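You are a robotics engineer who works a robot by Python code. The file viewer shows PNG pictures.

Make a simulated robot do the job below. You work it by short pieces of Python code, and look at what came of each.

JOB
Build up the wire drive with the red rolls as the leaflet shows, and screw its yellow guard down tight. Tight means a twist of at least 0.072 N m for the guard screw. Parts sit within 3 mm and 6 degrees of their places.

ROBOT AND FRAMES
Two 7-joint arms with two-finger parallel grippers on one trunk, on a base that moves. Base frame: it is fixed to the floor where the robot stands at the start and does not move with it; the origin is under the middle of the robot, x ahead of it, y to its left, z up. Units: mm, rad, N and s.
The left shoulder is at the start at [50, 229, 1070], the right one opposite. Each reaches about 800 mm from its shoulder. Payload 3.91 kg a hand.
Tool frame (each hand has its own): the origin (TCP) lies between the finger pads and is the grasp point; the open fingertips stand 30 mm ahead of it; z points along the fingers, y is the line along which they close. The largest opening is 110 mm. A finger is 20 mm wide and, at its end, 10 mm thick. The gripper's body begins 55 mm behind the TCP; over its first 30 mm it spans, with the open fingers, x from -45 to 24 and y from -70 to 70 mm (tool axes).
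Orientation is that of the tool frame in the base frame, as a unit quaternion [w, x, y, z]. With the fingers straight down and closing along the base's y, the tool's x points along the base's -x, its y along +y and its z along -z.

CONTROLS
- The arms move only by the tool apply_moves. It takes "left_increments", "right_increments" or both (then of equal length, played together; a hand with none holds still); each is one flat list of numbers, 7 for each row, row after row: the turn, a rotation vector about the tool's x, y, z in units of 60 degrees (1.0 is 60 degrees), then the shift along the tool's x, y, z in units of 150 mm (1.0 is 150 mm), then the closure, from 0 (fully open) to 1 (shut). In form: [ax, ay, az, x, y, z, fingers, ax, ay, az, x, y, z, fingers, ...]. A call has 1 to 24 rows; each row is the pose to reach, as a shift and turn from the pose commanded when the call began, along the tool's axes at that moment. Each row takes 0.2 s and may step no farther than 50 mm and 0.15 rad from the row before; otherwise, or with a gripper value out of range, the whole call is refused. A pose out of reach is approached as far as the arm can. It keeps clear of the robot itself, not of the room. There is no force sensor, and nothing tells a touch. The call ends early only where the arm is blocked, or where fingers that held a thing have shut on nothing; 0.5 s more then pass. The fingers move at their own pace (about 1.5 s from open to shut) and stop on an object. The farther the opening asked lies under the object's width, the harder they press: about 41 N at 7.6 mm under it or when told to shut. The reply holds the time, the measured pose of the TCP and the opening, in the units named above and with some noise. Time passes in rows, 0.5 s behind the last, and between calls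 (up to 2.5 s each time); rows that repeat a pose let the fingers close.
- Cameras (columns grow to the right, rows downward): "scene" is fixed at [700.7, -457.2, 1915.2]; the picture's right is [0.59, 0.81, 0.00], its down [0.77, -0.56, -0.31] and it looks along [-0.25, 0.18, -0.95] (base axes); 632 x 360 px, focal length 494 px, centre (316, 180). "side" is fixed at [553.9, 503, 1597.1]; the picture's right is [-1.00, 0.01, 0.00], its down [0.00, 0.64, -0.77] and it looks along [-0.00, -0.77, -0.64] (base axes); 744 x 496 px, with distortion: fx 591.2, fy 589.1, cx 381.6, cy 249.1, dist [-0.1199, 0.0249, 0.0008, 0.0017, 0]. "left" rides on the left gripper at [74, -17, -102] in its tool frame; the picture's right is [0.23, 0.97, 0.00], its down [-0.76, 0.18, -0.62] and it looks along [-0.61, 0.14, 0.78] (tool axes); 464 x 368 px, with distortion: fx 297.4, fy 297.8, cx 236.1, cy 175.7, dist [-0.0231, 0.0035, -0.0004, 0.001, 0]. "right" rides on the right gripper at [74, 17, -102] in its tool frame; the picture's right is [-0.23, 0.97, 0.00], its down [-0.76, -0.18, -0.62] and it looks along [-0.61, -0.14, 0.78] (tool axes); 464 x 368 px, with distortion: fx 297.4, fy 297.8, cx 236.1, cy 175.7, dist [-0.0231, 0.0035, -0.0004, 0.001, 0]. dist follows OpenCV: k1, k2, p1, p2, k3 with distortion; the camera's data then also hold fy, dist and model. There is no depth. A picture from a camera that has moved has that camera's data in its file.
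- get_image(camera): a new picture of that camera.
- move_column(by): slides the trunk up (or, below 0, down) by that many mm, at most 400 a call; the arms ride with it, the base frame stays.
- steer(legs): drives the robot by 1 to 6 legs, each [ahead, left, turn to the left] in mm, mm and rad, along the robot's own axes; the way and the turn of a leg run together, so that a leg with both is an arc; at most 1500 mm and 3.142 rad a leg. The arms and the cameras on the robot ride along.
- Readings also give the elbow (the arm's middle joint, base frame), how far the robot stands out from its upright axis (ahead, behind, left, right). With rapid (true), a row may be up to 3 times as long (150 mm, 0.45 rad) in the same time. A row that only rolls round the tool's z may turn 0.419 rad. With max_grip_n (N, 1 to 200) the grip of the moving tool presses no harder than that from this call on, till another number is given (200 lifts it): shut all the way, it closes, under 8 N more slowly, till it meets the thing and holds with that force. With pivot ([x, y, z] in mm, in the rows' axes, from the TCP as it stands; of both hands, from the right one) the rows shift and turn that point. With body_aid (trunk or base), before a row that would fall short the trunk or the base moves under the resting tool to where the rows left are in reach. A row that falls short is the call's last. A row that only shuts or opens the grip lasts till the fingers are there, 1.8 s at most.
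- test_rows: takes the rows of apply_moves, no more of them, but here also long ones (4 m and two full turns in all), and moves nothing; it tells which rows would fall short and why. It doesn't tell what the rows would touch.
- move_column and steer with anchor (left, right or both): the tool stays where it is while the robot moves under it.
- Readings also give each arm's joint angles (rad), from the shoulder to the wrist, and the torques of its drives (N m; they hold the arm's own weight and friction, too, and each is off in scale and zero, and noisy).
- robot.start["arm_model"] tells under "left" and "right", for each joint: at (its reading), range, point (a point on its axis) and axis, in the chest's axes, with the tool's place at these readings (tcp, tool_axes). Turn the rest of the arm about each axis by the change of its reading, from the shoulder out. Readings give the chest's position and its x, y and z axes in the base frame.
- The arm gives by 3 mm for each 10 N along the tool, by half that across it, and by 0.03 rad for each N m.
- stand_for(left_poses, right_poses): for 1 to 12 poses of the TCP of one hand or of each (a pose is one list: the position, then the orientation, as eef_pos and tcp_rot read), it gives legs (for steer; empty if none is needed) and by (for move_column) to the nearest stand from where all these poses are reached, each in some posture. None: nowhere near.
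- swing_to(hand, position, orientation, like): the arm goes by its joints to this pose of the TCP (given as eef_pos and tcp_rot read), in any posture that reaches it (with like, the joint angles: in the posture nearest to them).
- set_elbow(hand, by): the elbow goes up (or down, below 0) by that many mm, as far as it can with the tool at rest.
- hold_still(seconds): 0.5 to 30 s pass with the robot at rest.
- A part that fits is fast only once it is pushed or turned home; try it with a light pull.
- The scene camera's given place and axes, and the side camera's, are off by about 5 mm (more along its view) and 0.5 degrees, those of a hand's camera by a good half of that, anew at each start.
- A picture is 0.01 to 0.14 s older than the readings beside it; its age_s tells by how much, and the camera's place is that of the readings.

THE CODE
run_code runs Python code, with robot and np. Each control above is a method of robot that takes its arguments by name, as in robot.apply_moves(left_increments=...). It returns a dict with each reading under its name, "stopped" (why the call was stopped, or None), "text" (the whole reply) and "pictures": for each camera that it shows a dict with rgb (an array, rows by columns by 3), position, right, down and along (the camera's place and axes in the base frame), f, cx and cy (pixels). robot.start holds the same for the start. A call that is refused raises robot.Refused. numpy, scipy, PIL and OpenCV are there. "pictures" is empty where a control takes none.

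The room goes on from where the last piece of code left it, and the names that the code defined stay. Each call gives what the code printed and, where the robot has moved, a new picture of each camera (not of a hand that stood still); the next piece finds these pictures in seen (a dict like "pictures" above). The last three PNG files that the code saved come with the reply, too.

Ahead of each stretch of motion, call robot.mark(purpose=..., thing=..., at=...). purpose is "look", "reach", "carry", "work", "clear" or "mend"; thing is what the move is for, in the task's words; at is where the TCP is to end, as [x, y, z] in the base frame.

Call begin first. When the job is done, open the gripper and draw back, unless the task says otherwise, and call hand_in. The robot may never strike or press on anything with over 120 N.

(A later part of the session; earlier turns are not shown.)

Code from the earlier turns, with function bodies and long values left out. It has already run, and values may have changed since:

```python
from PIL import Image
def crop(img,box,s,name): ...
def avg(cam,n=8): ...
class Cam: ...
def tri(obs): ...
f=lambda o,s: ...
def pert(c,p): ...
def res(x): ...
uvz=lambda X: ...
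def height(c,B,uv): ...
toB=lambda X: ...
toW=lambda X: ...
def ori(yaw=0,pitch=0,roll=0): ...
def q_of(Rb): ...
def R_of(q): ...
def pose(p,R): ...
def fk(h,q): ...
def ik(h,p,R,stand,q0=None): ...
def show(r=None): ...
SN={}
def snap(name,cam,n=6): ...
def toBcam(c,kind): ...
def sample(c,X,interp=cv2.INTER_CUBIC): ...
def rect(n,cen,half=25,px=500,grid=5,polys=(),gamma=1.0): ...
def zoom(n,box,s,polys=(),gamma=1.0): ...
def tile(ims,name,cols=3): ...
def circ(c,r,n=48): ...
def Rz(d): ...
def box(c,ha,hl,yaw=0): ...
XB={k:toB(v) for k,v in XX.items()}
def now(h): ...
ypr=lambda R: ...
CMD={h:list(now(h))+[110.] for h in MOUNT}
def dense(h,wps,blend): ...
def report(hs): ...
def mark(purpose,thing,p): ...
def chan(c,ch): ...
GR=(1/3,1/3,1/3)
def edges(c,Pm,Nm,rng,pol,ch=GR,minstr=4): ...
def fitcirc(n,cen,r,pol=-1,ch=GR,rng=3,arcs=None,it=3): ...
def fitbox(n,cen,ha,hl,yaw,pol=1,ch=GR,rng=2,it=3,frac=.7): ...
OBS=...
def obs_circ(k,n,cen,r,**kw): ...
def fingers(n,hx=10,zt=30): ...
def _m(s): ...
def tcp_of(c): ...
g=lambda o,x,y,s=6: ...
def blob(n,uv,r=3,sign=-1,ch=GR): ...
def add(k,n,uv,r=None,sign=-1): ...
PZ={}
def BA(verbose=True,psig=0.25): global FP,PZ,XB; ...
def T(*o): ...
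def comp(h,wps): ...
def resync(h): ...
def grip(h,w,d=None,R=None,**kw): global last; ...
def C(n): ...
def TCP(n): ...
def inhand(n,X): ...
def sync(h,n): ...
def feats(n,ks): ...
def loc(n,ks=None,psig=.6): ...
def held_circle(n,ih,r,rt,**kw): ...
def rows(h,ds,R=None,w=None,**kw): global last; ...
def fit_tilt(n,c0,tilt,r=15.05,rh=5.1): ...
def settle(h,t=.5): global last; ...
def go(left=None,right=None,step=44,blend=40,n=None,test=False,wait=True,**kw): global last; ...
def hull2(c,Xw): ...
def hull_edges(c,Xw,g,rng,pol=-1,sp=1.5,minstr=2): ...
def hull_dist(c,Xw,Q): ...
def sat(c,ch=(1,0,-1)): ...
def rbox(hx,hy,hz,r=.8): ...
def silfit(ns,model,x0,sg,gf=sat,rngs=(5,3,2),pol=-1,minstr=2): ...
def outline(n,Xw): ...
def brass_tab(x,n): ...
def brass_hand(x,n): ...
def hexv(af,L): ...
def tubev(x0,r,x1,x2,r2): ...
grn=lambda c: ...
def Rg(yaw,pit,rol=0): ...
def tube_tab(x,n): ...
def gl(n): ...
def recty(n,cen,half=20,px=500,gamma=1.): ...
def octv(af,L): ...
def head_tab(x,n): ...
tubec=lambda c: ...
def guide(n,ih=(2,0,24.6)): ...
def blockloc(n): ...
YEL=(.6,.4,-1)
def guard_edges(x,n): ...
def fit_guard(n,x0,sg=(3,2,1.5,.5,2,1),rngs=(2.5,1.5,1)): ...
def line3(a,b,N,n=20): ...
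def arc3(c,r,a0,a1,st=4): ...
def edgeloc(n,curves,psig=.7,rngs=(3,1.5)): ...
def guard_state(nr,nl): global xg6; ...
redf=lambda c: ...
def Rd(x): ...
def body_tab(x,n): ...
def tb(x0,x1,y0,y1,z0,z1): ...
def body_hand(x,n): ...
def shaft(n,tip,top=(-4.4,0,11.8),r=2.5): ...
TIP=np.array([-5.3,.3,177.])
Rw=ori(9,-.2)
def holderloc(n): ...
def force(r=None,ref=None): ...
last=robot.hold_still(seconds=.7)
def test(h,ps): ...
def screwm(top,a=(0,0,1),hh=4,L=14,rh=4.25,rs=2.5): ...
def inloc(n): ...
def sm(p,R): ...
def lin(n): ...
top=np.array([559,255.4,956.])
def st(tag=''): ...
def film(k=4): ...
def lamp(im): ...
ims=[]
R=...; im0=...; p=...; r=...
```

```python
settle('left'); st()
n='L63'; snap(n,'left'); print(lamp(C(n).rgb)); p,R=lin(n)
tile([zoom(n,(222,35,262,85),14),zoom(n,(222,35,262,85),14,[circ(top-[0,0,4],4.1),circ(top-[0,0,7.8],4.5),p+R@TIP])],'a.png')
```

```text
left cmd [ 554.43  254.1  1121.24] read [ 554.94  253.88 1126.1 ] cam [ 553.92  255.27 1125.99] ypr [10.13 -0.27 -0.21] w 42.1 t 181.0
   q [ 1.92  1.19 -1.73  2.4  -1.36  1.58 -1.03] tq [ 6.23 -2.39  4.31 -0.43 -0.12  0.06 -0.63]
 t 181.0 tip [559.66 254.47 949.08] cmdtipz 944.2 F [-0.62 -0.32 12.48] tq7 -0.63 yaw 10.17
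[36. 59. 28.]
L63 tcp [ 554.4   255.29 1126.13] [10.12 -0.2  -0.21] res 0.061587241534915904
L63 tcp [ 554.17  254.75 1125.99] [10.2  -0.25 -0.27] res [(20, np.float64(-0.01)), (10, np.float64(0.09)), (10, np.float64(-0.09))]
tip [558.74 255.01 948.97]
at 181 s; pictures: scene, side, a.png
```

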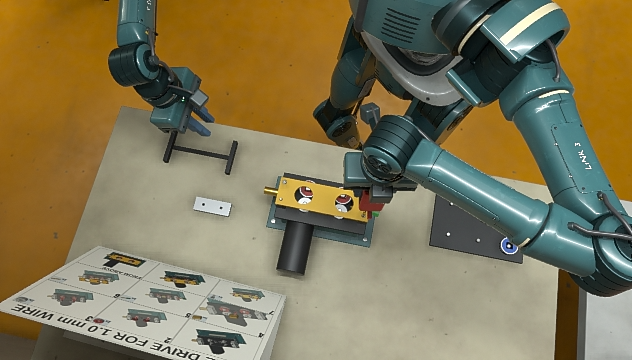

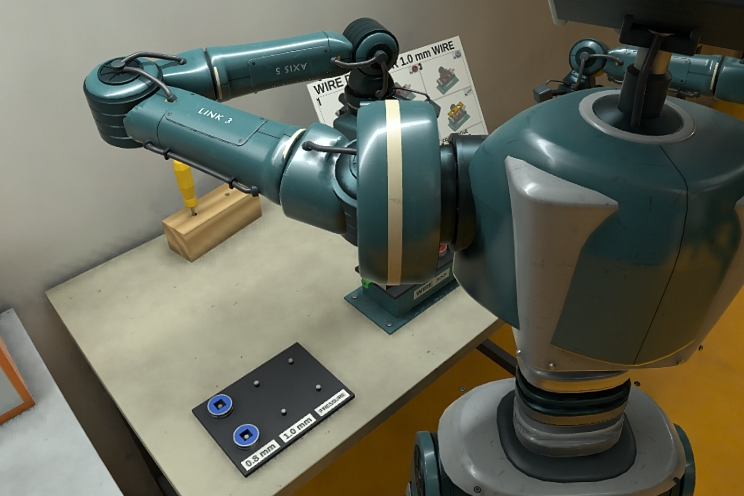

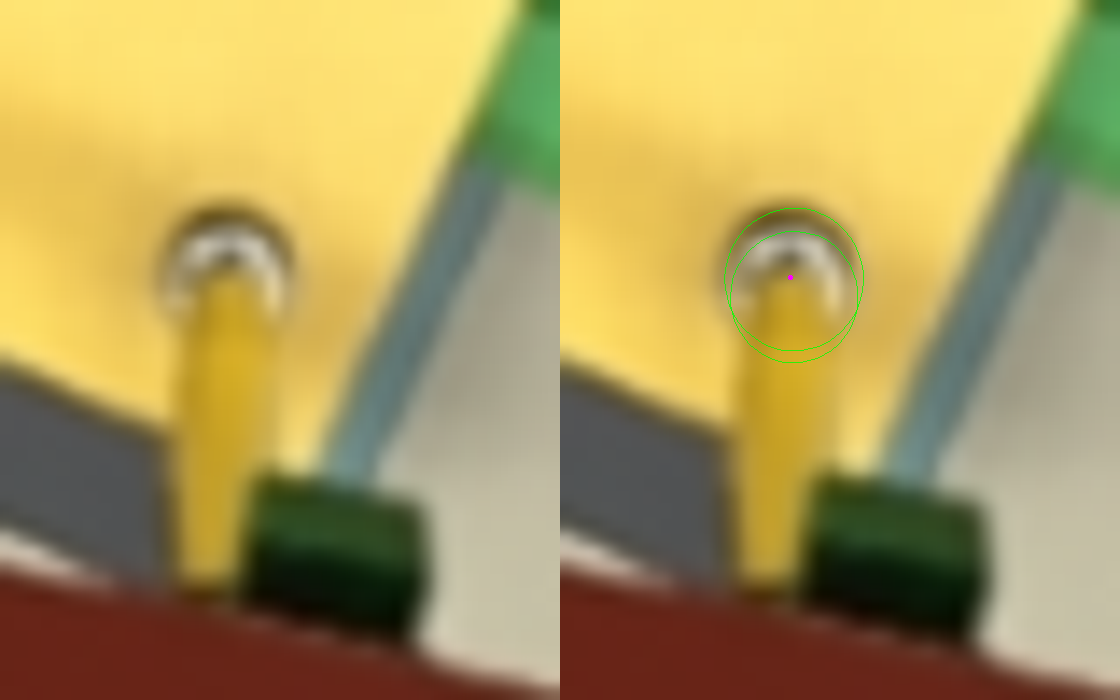

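```python
p0=CMD['left'][0].copy(); pO=np.array([522.8,85.6,961.5])-Rw@TIP
print(p0,pO)
mark('carry','screwdriver to the other guard screw',pO)
wl=[(p0+[0,0,36],None,None),(np.r_[pO[:2]+[2,8],pO[2]+16],Rw,None),(pO,Rw,None)]
go(left=wl,blend=12,step=32)
REF=last; st()
n='L64'; snap(n,'left')
Image.fromarray(C(n).rgb).crop((150,0,400,150)).resize((1250,750),Image.BICUBIC).save('a.png')
```

```text
[ 554.43  254.1  1121.24] [ 518.22   84.57 1138.52]
left cmd [ 518.22   84.57 1138.52] read [ 518.47   85.76 1138.2 ] cam [ 519.17   85.02 1138.27] ypr [ 8.83 -0.12  0.08] w 42.1 t 183.7
   q [ 1.89  0.55 -1.71  1.95 -1.31  1.49 -0.88] tq [14.21  0.2   8.37 -2.16  0.06 -0.12 -0.05]
 t 183.7 tip [522.87  86.87 961.18] cmdtipz 961.5 F [0. 0. 0.] tq7 -0.05 yaw 9.04
at 184 s; pictures: scene, left, side, a.png
```

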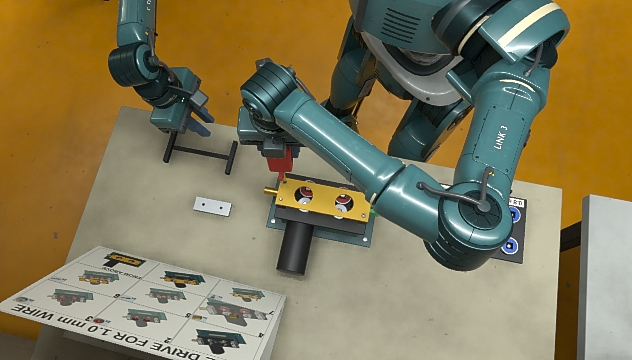

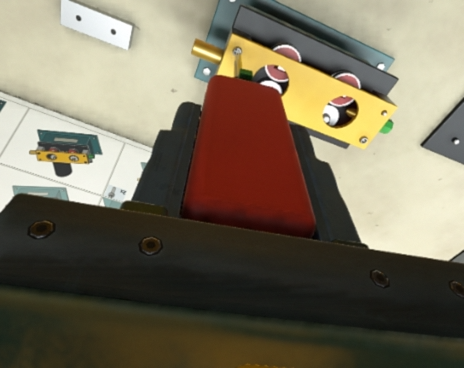

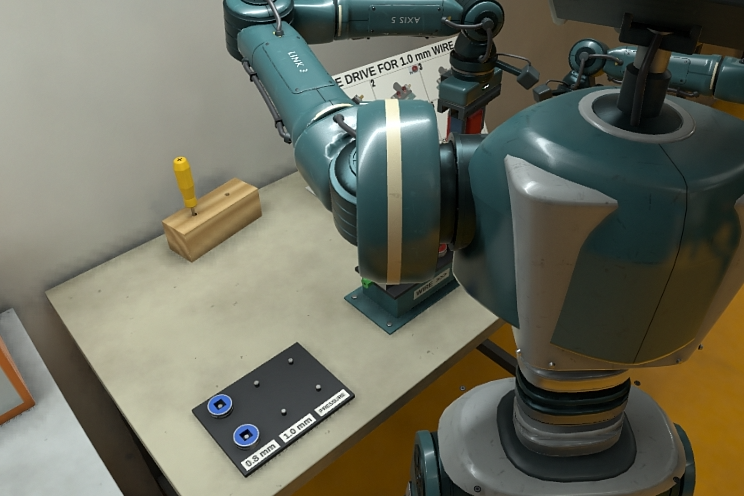

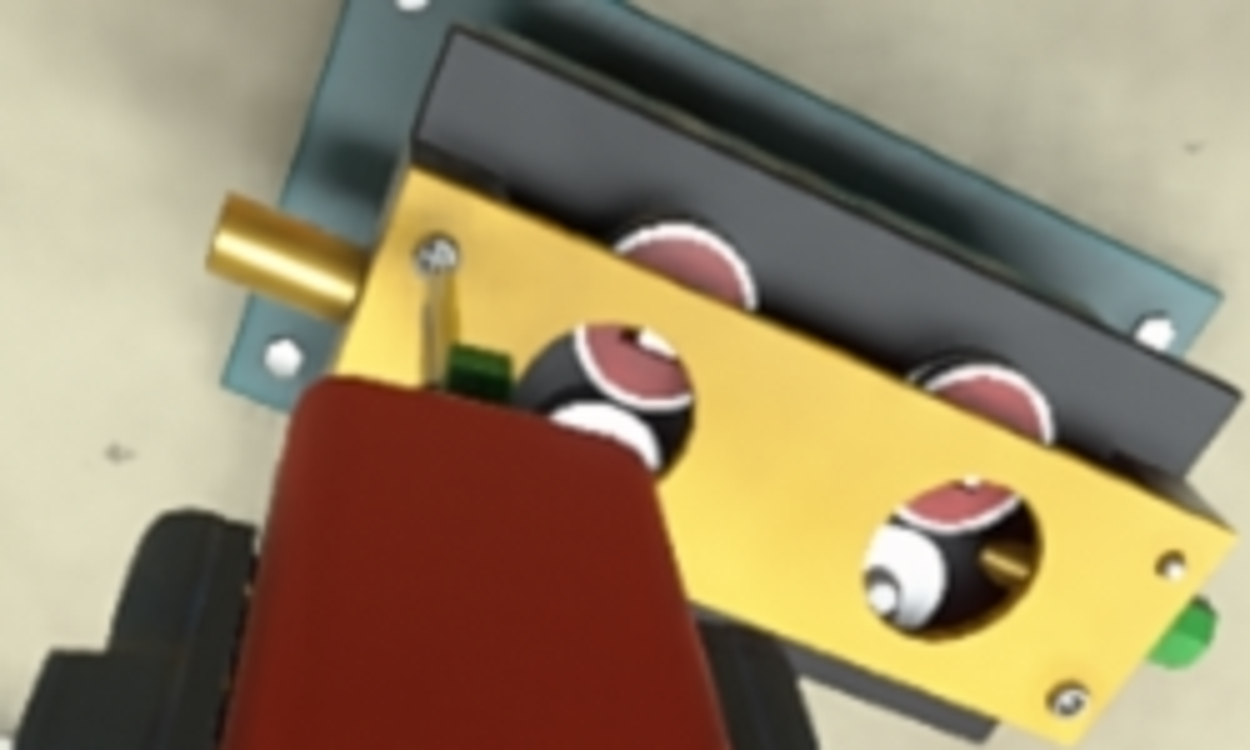

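```python
gl_out=[(line3([512.1,80,946.5],[512.1,112,946.5],[-1,0,0]),-1,YEL),(line3([512.1,158,946.5],[512.1,184,946.5],[-1,0,0]),-1,YEL),(line3([514,75.8,948.2],[532,75.8,948.2],[0,-1,0],12),-1,YEL),(line3([569.7,170,948.2],[569.7,260,948.2],[1,0,0]),-1,YEL),(line3([553,265.2,948.2],[568,265.2,948.2],[0,1,0],10),-1,YEL)]
def lout(n):
    add('dow1',n,blob(n,C(n).proj(XB['dow1']),3,1,ch=(0,0,1)))
    loc(n); edgeloc(n,gl_out)
    p,R=TCP(n); print('tip',p+R@TIP); return p,R
p,R=lout(n)
top2=np.array([522.8,85.6,956.5])
print(C(n).proj(top2), C(n).proj(p+R@TIP))
print(fitcirc(n,top2-[0,0,2.5],4.4,pol=1,ch=YEL,rng=2,arcs=[(50,300)]))
print('inlet head',fitcirc(n,[559,255.3,950.2],4.6,pol=1,ch=YEL,rng=2))
tile([zoom(n,(222,35,258,71),14),zoom(n,(222,35,258,71),14,[circ(top2,4.1),circ(top2-[0,0,4],4.5),top2,p+R@TIP]),zoom(n,(346,122,382,158),14,[circ([558.9,255.3,952],4.1),circ([558.9,255.3,948.2],4.5)])],'a.png')
```

```text
L64 tcp [ 518.62   85.23 1138.17] [ 8.89 -0.19  0.11] res 0.06896196299805979
L64 tcp [ 520.41   86.09 1135.94] [ 9.31 -0.17  0.07] res [(20, np.float64(-0.04)), (20, np.float64(0.58)), (12, np.float64(-0.08)), (20, np.float64(0.47)), (10, np.float64(-0.05))]
tip [525.04  87.38 958.92]
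[237.59  50.92] [238.45  54.84]
(array([523.88,  86.19, 954.  ]), np.float64(3.74), 0.1)
inlet head (array([558.95, 255.46, 950.2 ]), np.float64(4.16), 0.12)
at 184 s; pictures: a.png
```

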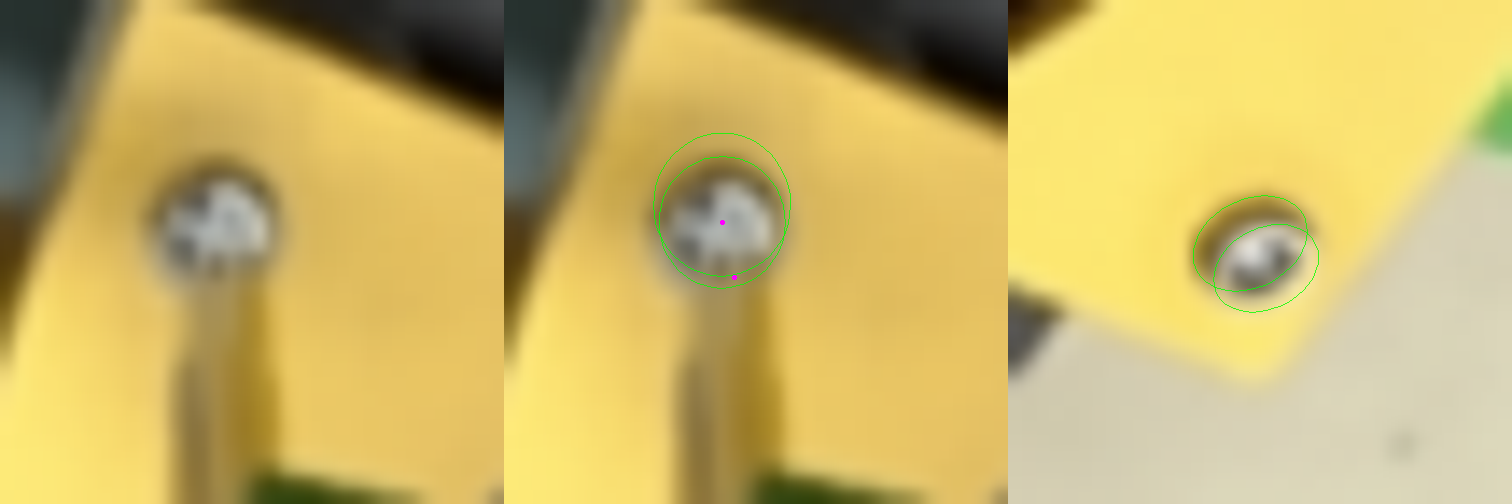

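```python
PZ.pop(n); p,R=loc(n); tp=p+R@TIP; print('tip',tp)
for ch,pol in((YEL,1),(GR,1)):
    print(fitcirc(n,[523,85.6,954],4.0,pol=pol,ch=ch,rng=2,arcs=[(50,300)]))
print(C(n).onz(np.array([[237.4,51.5]]),956.))
for m,z in(('L61',954),('L62',954),('L63',949)):
    pm,Rm=TCP(m); print(m,pm+Rm@TIP,fitcirc(m,[559,255.3,z],4.2,pol=1,ch=GR,rng=2,arcs=[(70,290)]))
```

```text
L64 tcp [ 518.62   85.23 1138.17] [ 8.89 -0.19  0.11] res 0.06896196299805979
tip [523.19  86.59 961.15]
(array([522.63,  85.65, 954.  ]), np.float64(3.78), 0.1)
(array([522.8 ,  85.38, 954.  ]), np.float64(4.63), 0.05)
[[522.19  85.16 956.  ]]
L61 [558.46 253.25 965.36] (array([557.82, 254.15, 954.  ]), np.float64(3.86), 0.18)
L62 [559.74 255.61 957.23] (array([558.45, 254.91, 954.  ]), np.float64(4.58), 0.04)
L63 [558.74 255.01 948.97] (array([559.14, 254.93, 949.  ]), np.float64(4.83), 0.04)
at 184 s; pictures: none, as the robot has not moved
```

```python
sync('left','L64')
d=np.array([-.3,-1.1,-12.])
mark('work','guard screw',CMD['left'][0]+d)
rows('left',[d*[1,1,.2],d*[1,1,.42],d*[1,1,.65],d*[1,1,.85],d]); st()
p,R=now('left'); tp=p+R@TIP; print(tp)
film(); Image.open('a.png').save('b.png')
F=force(ref=REF)
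if tp[2]<954.9 and np.hypot(*F[:2])<4 and F[2]<20:
    rows('left',[np.array([0,0,-z]) for z in np.linspace(.15,3.2,24)]); st()
    film()
```

```text
left cmd [ 518.32   84.13 1126.17] read [ 518.84   85.42 1131.1 ] cam [ 517.94   84.68 1130.76] ypr [ 8.99 -0.19  0.01] w 42.1 t 184.9
   q [ 1.87  0.55 -1.72  1.95 -1.33  1.48 -0.88] tq [10.3  -1.15  5.49 -1.41 -0.33 -0.32 -0.01]
 t 184.9 tip [523.23  86.53 954.08] cmdtipz 949.2 F [-0.61  1.   11.99] tq7 -0.01 yaw 9.04
[522.55  85.76 953.75]
left cmd [ 518.32   84.13 1122.97] read [ 519.5    84.67 1128.5 ] cam [ 519.47   83.65 1129.96] ypr [ 9.   -0.19 -0.01] w 42.1 t 189.8
   q [ 1.86  0.55 -1.73  1.95 -1.33  1.48 -0.88] tq [11.02 -0.6   5.96 -1.71 -0.21 -0.37 -0.1 ]
 t 189.8 tip [523.9   85.78 951.48] cmdtipz 946.0 F [-0.33  0.93  9.76] tq7 -0.1 yaw 9.04
at 190 s; pictures: scene, left, side, b.png, a.png
```

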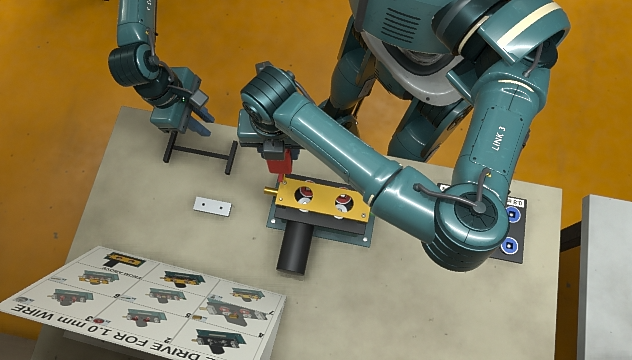

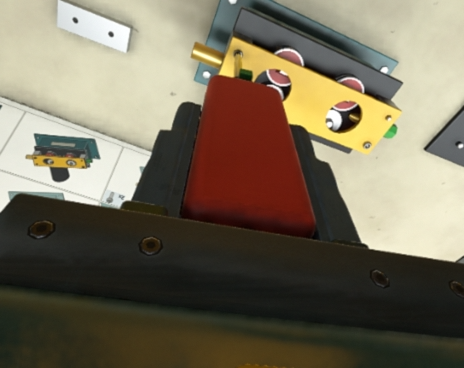

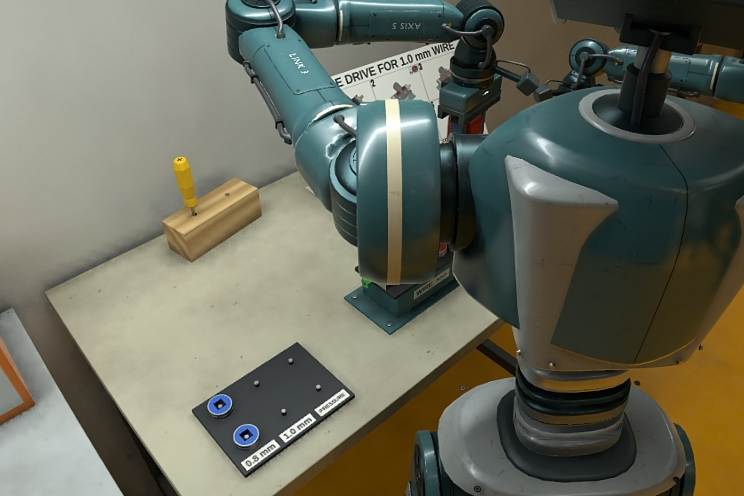

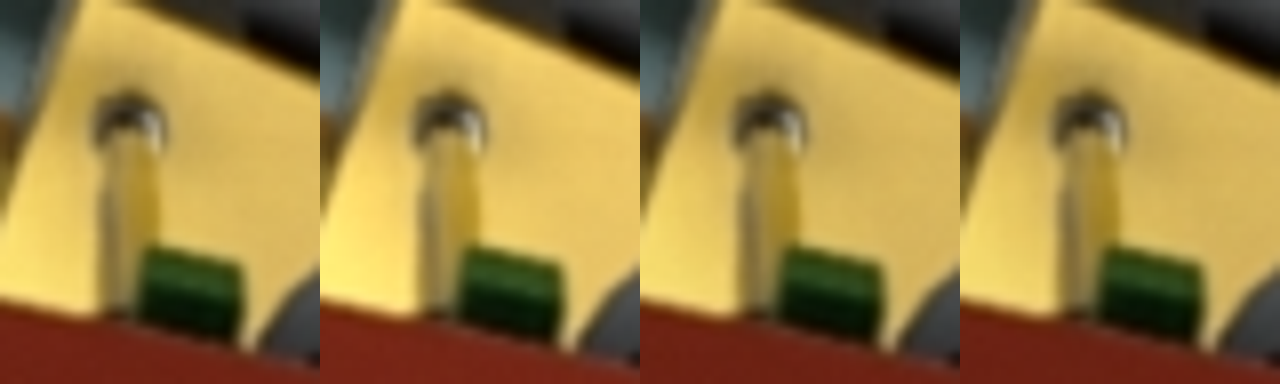

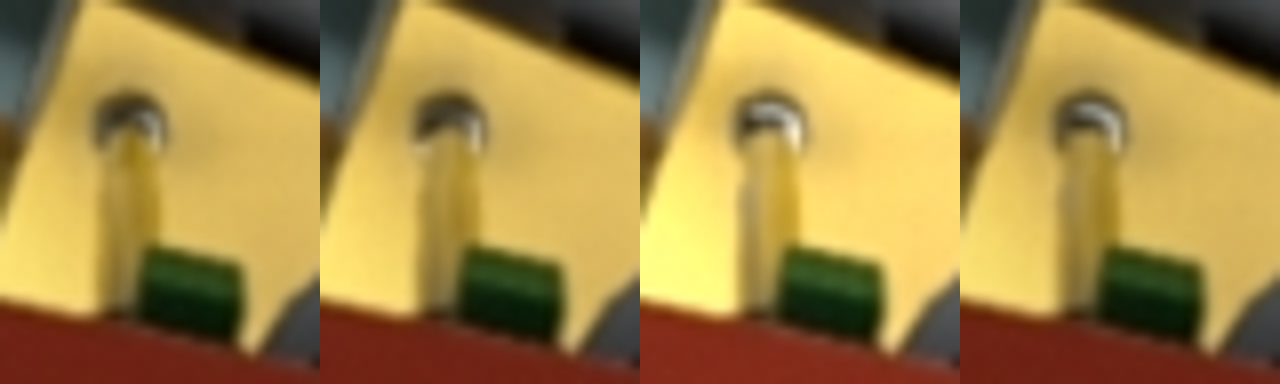

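```python
rows('left',[np.array([0,0,-z]) for z in np.linspace(.4,2.3,7)]); st()
for i in range(4):
    if last['left_joint torques'][6]<-.35: break
    settle('left',.7); st()
film()
```

```text
left cmd [ 518.32   84.13 1120.67] read [ 518.32   84.27 1125.6 ] cam [ 518.37   84.75 1127.22] ypr [ 9.14 -0.01  0.11] w 42.1 t 194.3
   q [ 1.86  0.55 -1.73  1.95 -1.34  1.48 -0.87] tq [11.02 -1.11  5.67 -1.54 -0.09 -0.42 -0.13]
 t 194.3 tip [523.5   85.41 948.6 ] cmdtipz 943.7 F [ 0.01  0.89 10.18] tq7 -0.13 yaw 9.19
left cmd [ 518.32   84.13 1120.67] read [ 518.47   83.99 1125.6 ] cam [ 518.07   82.94 1126.79] ypr [10.34 -0.1   0.07] w 42.1 t 195.2
   q [ 1.86  0.55 -1.73  1.95 -1.34  1.48 -0.85] tq [10.69 -0.77  5.83 -0.89 -0.22 -0.39 -0.77]
 t 195.2 tip [523.15  85.38 948.59] cmdtipz 943.7 F [-0.25  0.93 11.03] tq7 -0.77 yaw 10.39
at 195 s; pictures: scene, side, a.png
```

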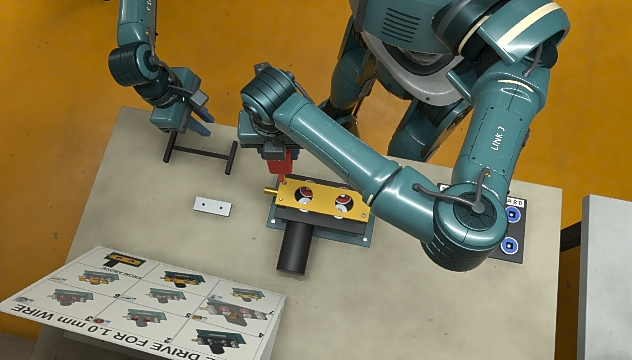

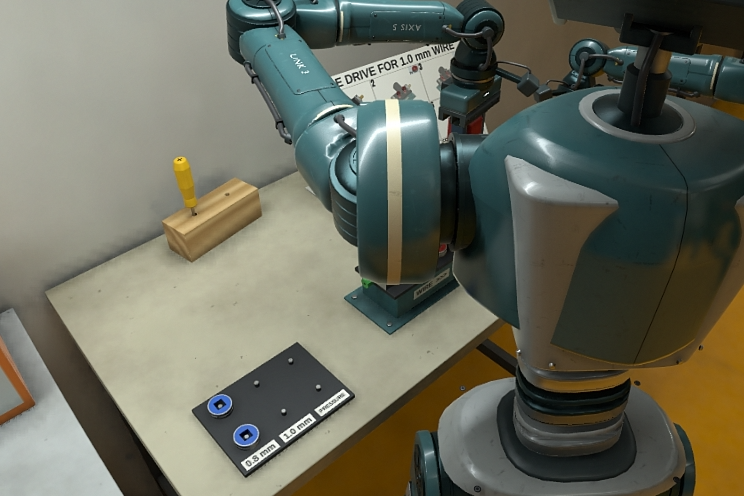

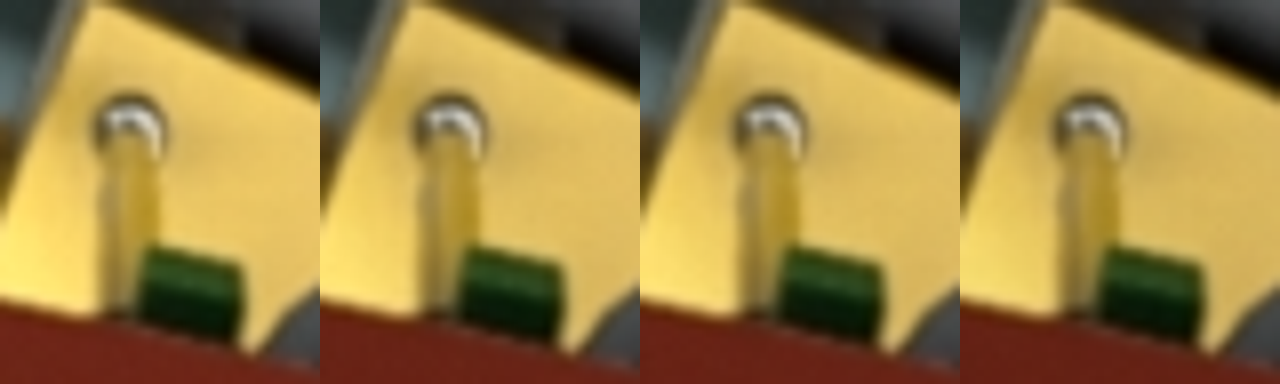

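```python
n='L65'; snap(n,'left'); snap('scene16','scene'); print(lamp(C(n).rgb)); p,R=now('left'); print(p+R@TIP,ypr(R))
print(list(SN.keys()))
im=Image.fromarray(C('scene16').rgb).crop((0,235,300,360)).rotate(180).resize((1500,625),Image.LANCZOS); im.save('a.png')
zoom(n,(180,0,420,170),5).save('b.png')
```

```text
[38. 57. 20.]
[522.88  84.34 949.78] [10.34 -0.1   0.07]
['R1', 'L1', 'side0', 'scene0', 'R0', 'L2', 'R2', 'L3', 'L4', 'L5', 'L6', 'L7', 'L8', 'L9', 'L10', 'L11', 'L12', 'L13', 'L14', 'L15', 'L16', 'L17', 'L18', 'L19', 'L20', 'L21', 'L22', 'L23', 'L24', 'L25', 'scene1', 'L26', 'L27', 'L28', 'L29', 'L30', 'L31', 'scene2', 'side2', 'L32', 'L33', 'side3', 'scene3', 'L34', 'L35', 'L36', 'L37', 'L38', 'L39', 'L40', 'R3', 'R4', 'L41', 'R5', 'R6', 'L42', 'side4', 'R7', 'L43', 'R8', 'L44', 'R9', 'L45', 'R10', 'L46', 'side5', 'scene5', 'L47', 'L48', 'side6', 'L49', 'side7', 'L50', 'L51', 'side8', 'L52', 'scene9', 'L53', 'L54', 'scene10', 'L55', 'Lt0', 'Lt1', 'Lt2', 'L56', 'L57', 'Lt3', 'Lt4', 'Lt5', 'Lt6', 'Lt7', 'L58', 'L59', 'L60', 'scene11', 'R11', 'R12', 'R13', 'side12', 'scene12', 'R14', 'R15', 'R16_0', 'R16_1', 'R16_2', 'R17', 'R18', 'scene13', 'R19', 'R20', 'R21', 'scene14', 'side14', 'R22', 'R23', 'R24', 'R25', 'R26', 'scene15', 'R27', 'L61', 'L62', 'L63', 'L64', 'L65', 'scene16']
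at 195 s; pictures: a.png, b.png
```

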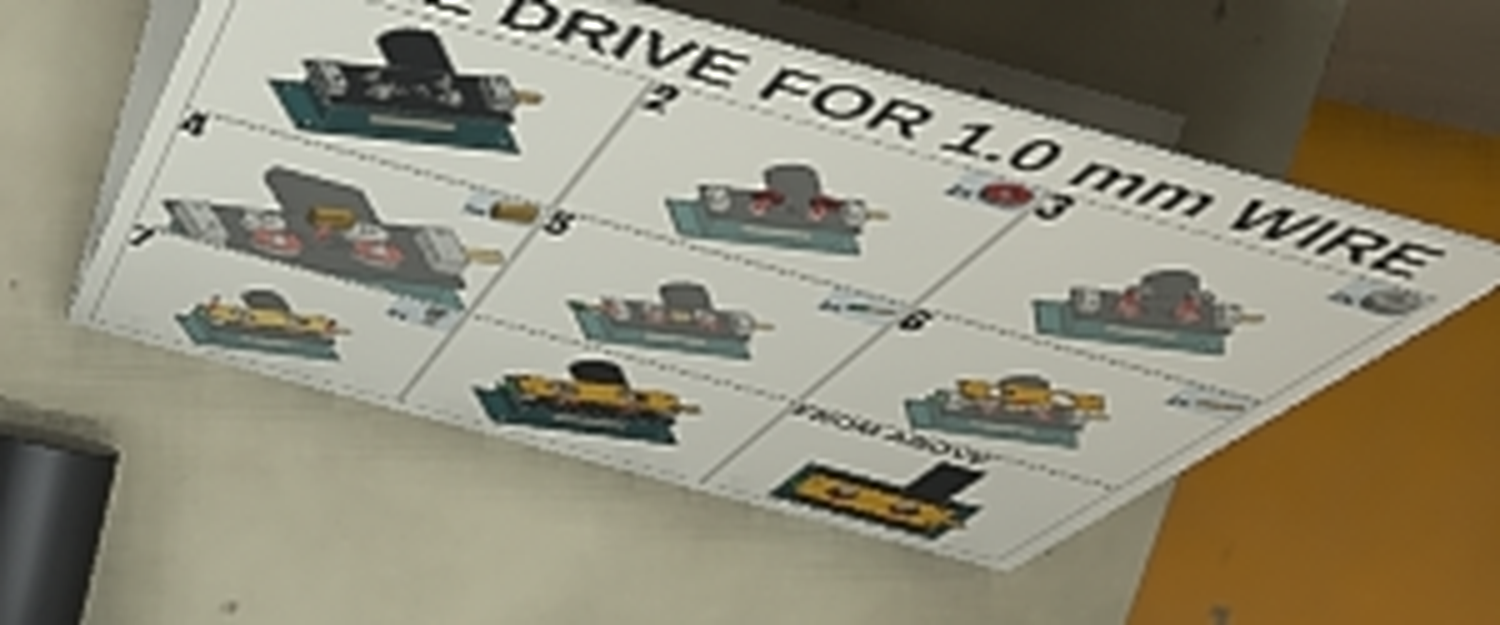

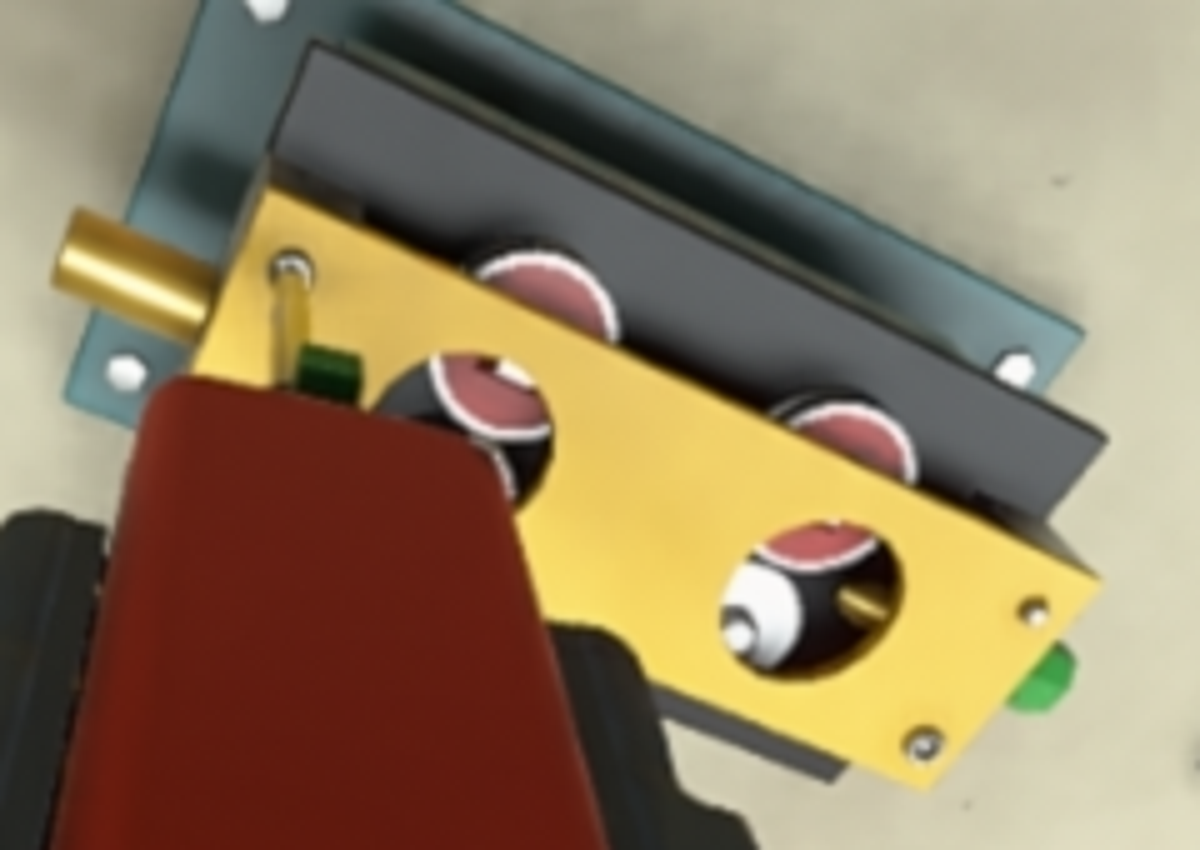

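```python
p0=CMD['left'][0].copy(); Rs=ori(9,-.3); pS=np.array([935.06,307.29,929.])-Rs@TIP; print(pS)
wl=[(p0+[0,0,42],None,None),(np.r_[pS[:2]+[-8,-4],pS[2]+35],Rs,None),(pS,Rs,None)]
go(left=wl,blend=16,test=True)
test('left',[(pS,Rs),(pS-[0,0,74],Rs)])
for k in ('wR','wB','wY','yT','wD','wE','kA','kB'): print(k,OBS.get(k))
```

```text
[ 930.79  306.31 1106.03]
14 every row is in reach
every row is in reach
wR {'L48': array([218.67, 128.67]), 'side5': array([227.25, 194.12]), 'L51': array([238.67,  49.38])}
wB {'L48': array([180.33,  91.33]), 'side5': array([258.  , 188.62]), 'L49': array([173.33,  11.67]), 'L50': array([172.,  10.])}
wY {'L48': array([284.67, 145.  ]), 'side5': array([194.62, 214.12]), 'L49': array([347.67, 104.  ])}
yT {'L48': array([304., 220.]), 'side5': array([179.75, 159.62]), 'L49': array([436.52, 227.78]), 'L51': array([369.67, 133.48]), 'L50': array([434.23, 227.47])}
wD {'L48': array([334.67, 130.67]), 'side5': array([184.62, 234.75]), 'L49': array([434.  ,  75.33])}
wE {'L51': array([180.,  73.]), 'L50': array([163.8, 109.4])}
kA {'L49': array([159.6 ,  33.96]), 'L48': array([168.9 ,  89.59]), 'L51': array([174.07,  15.85]), 'L50': array([158.34,  33.46])}
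kB {'L49': array([104.01,  56.16]), 'L48': array([130.08, 100.88])}
at 195 s; pictures: scene, side
```

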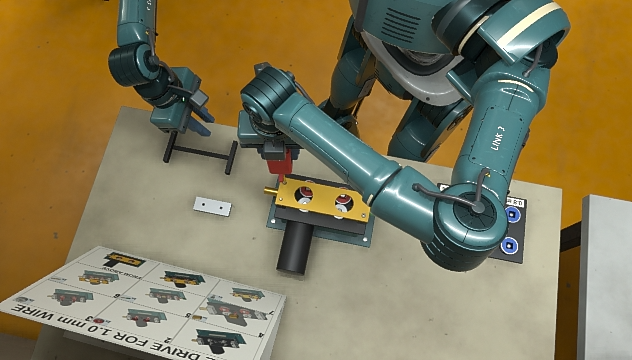

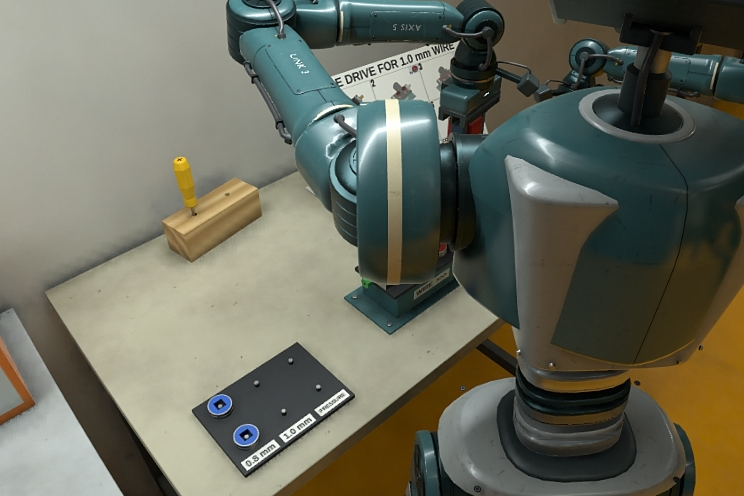

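```python
mark('carry','screwdriver back to its stand',pS)
go(left=wl,blend=16)
REF=last; st()
n='L66'; snap(n,'left'); snap('side16','side'); snap('scene17','scene')
p,R=TCP(n); print(p,p+R@TIP)
tile([zoom(n,(215,28,265,78),12),zoom(n,(215,28,265,78),12,[circ(XB['wR'],5.2),p+R@TIP]),zoom('side16',(203,160,253,210),12)],'a.png')
```

```text
left cmd [ 930.79  306.31 1106.03] read [ 932.64  309.9  1106.1 ] cam [ 931.22  309.71 1106.19] ypr [ 9.34 -0.39 -0.05] w 42.1 t 199.0
   q [ 1.72  0.91 -1.77  0.75 -1.44  1.58 -2.4 ] tq [16.07 -1.84  6.17 -1.25  0.06 -0.12 -0.05]
 t 199.0 tip [936.57 310.4  929.06] cmdtipz 929.0 F [0. 0. 0.] tq7 -0.05 yaw 9.41
[ 931.22  309.71 1106.19] [935.24 310.52 929.15]
at 199 s; pictures: scene, left, side, a.png
```

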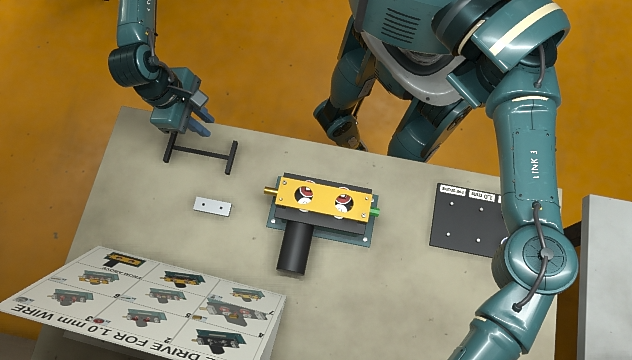

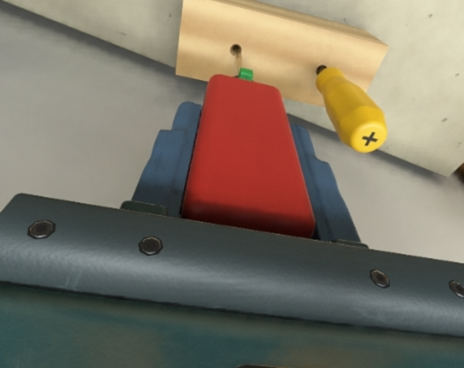

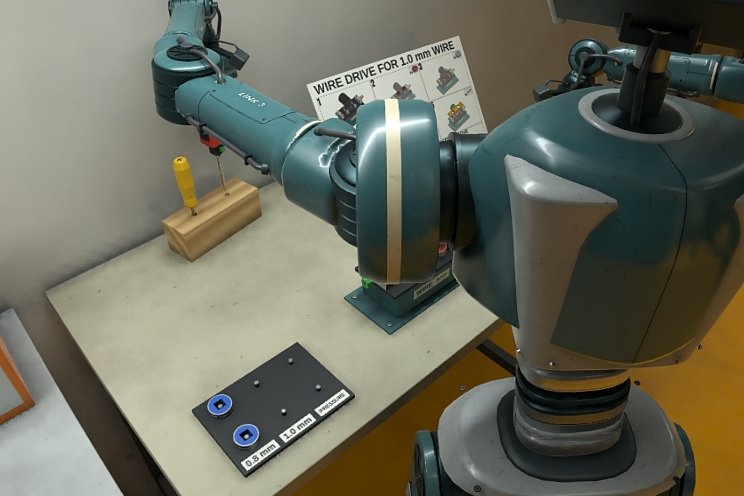

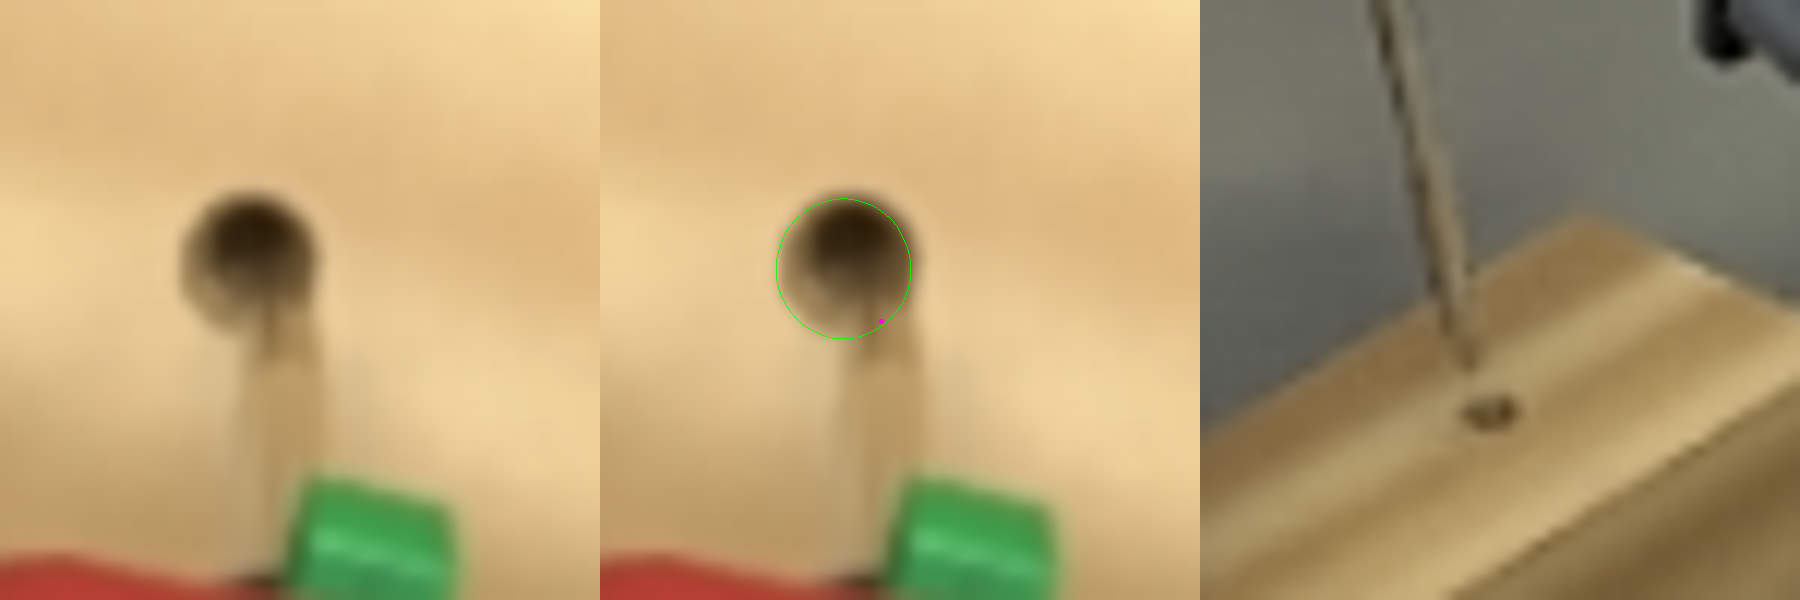

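```python
h=fitcirc(n,XB['wR'],5.2,pol=1,rng=1.5,arcs=[(100,350)]); print(h, p+R@TIP)
print(TCP('L50'),ypr(TCP('L50')[1]))
tile([zoom('L51',(200,20,290,110),6),zoom('L66',(200,20,290,110),6),zoom('scene17',(255,165,390,255),5)],'a.png')
```

```text
(array([934.79, 307.58, 920.3 ]), np.float64(5.22), 0.07) [935.24 310.52 929.15]
(array([ 931.5,  306.6, 1032.4]), array([[-0.99, -0.16, -0.01],
       [-0.16,  0.99, -0.  ],
       [ 0.01, -0.  , -1.  ]])) [ 9.05 -0.34 -0.03]
at 199 s; pictures: none, as the robot has not moved
```

```python
sync('left','L66')
d=np.array([-.3,-2.9,-73.3])
mark('carry','screwdriver back to its stand',CMD['left'][0]+d)
rows('left',[np.r_[d[:2],-z] for z in (3,12,34,56,68,72,73.3)]); st()
n='L67'; snap(n,'left'); snap('side17','side'); print(TCP(n)[0])
tile([zoom('L51',(200,20,290,110),6),zoom('L66',(200,20,290,110),6),zoom('scene17',(255,165,390,255),4),zoom('L50',(120,0,464,300),1.5),zoom('L67',(120,0,464,300),1.5),zoom('side17',(160,110,280,230),4.5)],'a.png')
```

```text
left cmd [ 930.92  306.81 1032.89] read [ 929.79  306.69 1032.5 ] cam [ 928.93  306.19 1031.66] ypr [ 9.35 -0.08 -0.11] w 42.1 t 201.4
   q [ 1.57  0.91 -1.77  0.77 -1.43  1.44 -2.39] tq [16.39 -0.2   6.2  -0.89  0.34  0.09 -0.03]
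 t 201.4 tip [934.51 307.2  855.48] cmdtipz 855.9 F [ 0.88  0.05 -0.94] tq7 -0.03 yaw 9.41
[ 928.93  306.19 1031.66]
at 201 s; pictures: scene, left, side, a.png
```

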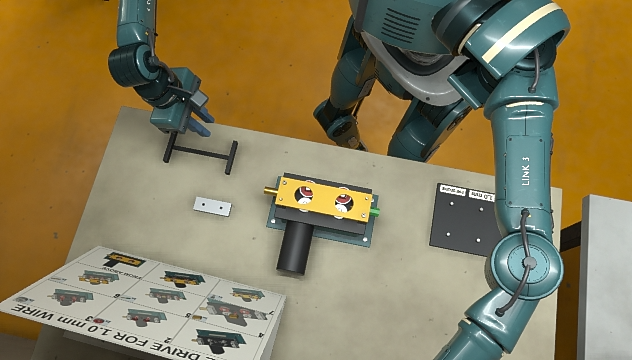

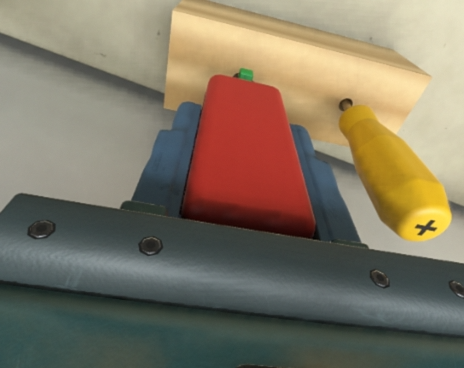

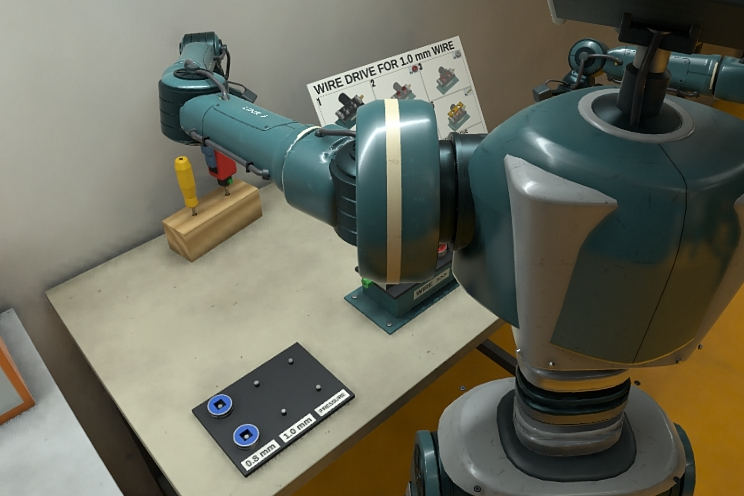

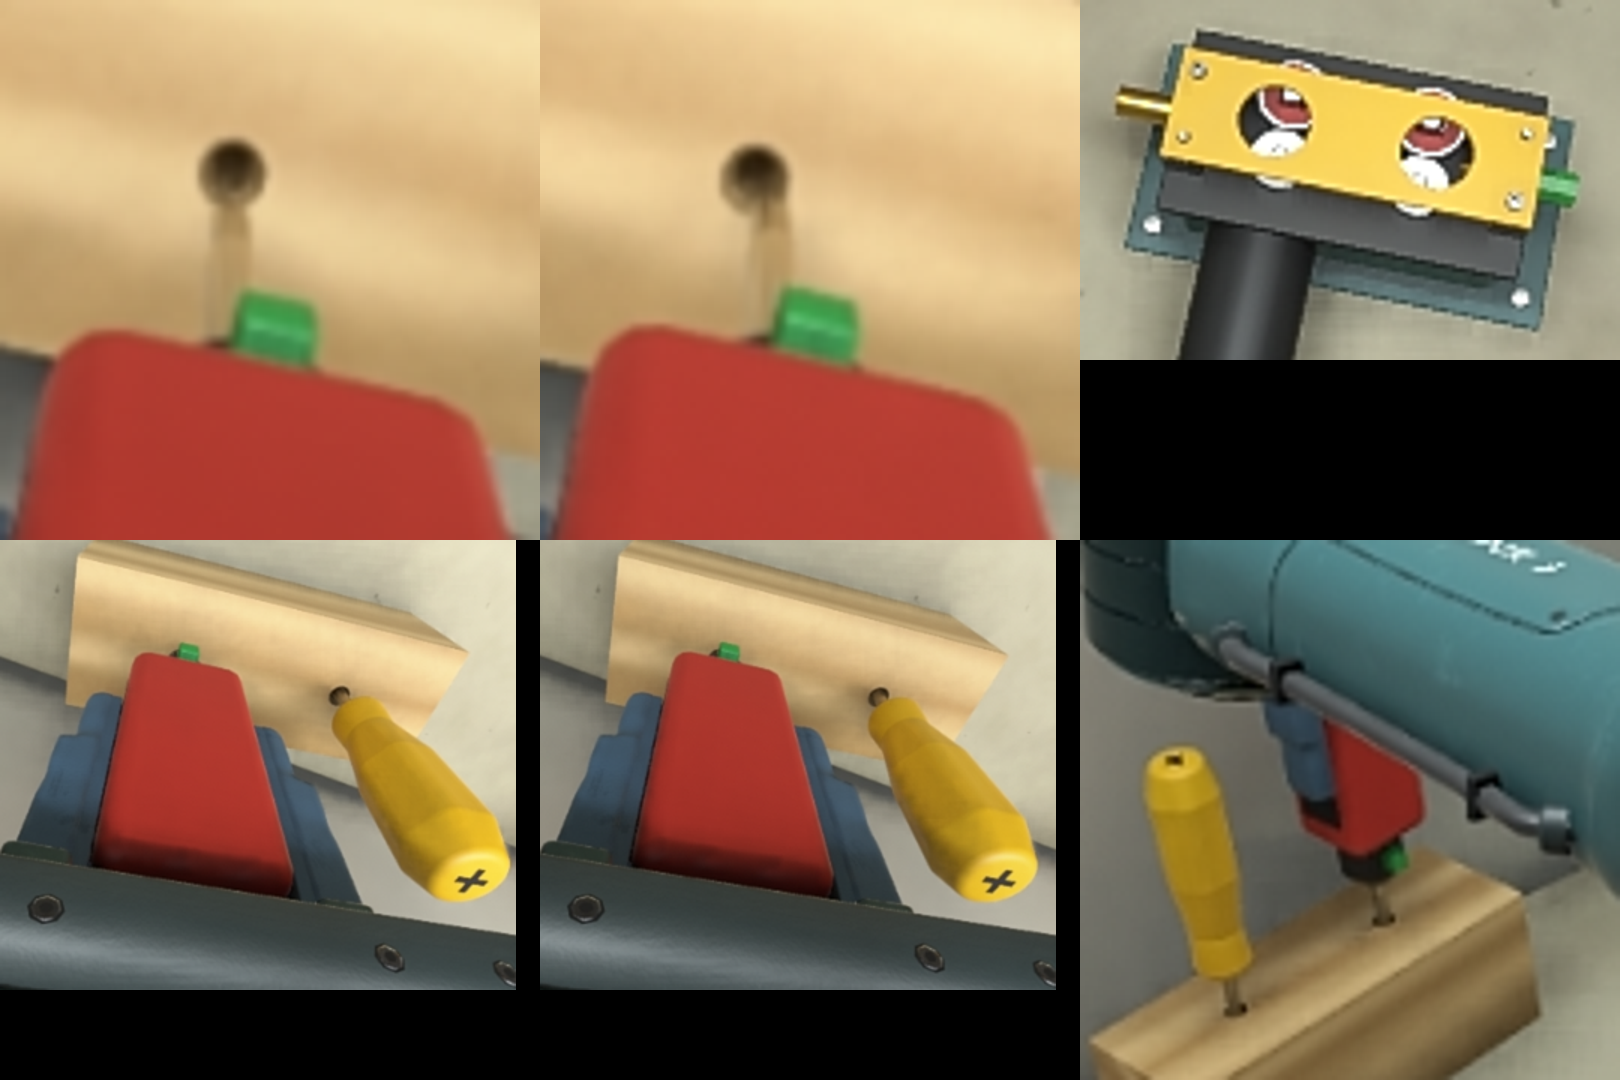

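```python
pE=CMD['left'][0]+[-110,-18,95]
mark('clear','screwdriver',pE)
grip('left',57)
snap('L68','left'); snap('side18','side')
tile([zoom('L49',(120,0,464,300),1.8),zoom('L68',(120,0,464,300),1.8),zoom('side18',(160,110,280,230),4.5)],'a.png')
```

```text
left cmd [ 930.92  306.81 1032.89] read [ 928.99  305.24 1034.2 ] cam [ 927.63  305.15 1033.42] ypr [ 9.47 -0.26 -0.17] w 56.8 t 202.5
   q [ 1.57  0.91 -1.76  0.77 -1.43  1.44 -2.39] tq [13.83 -0.81  5.45 -1.33  0.07 -0.1  -0.05]
at 203 s; pictures: scene, left, side, a.png
```

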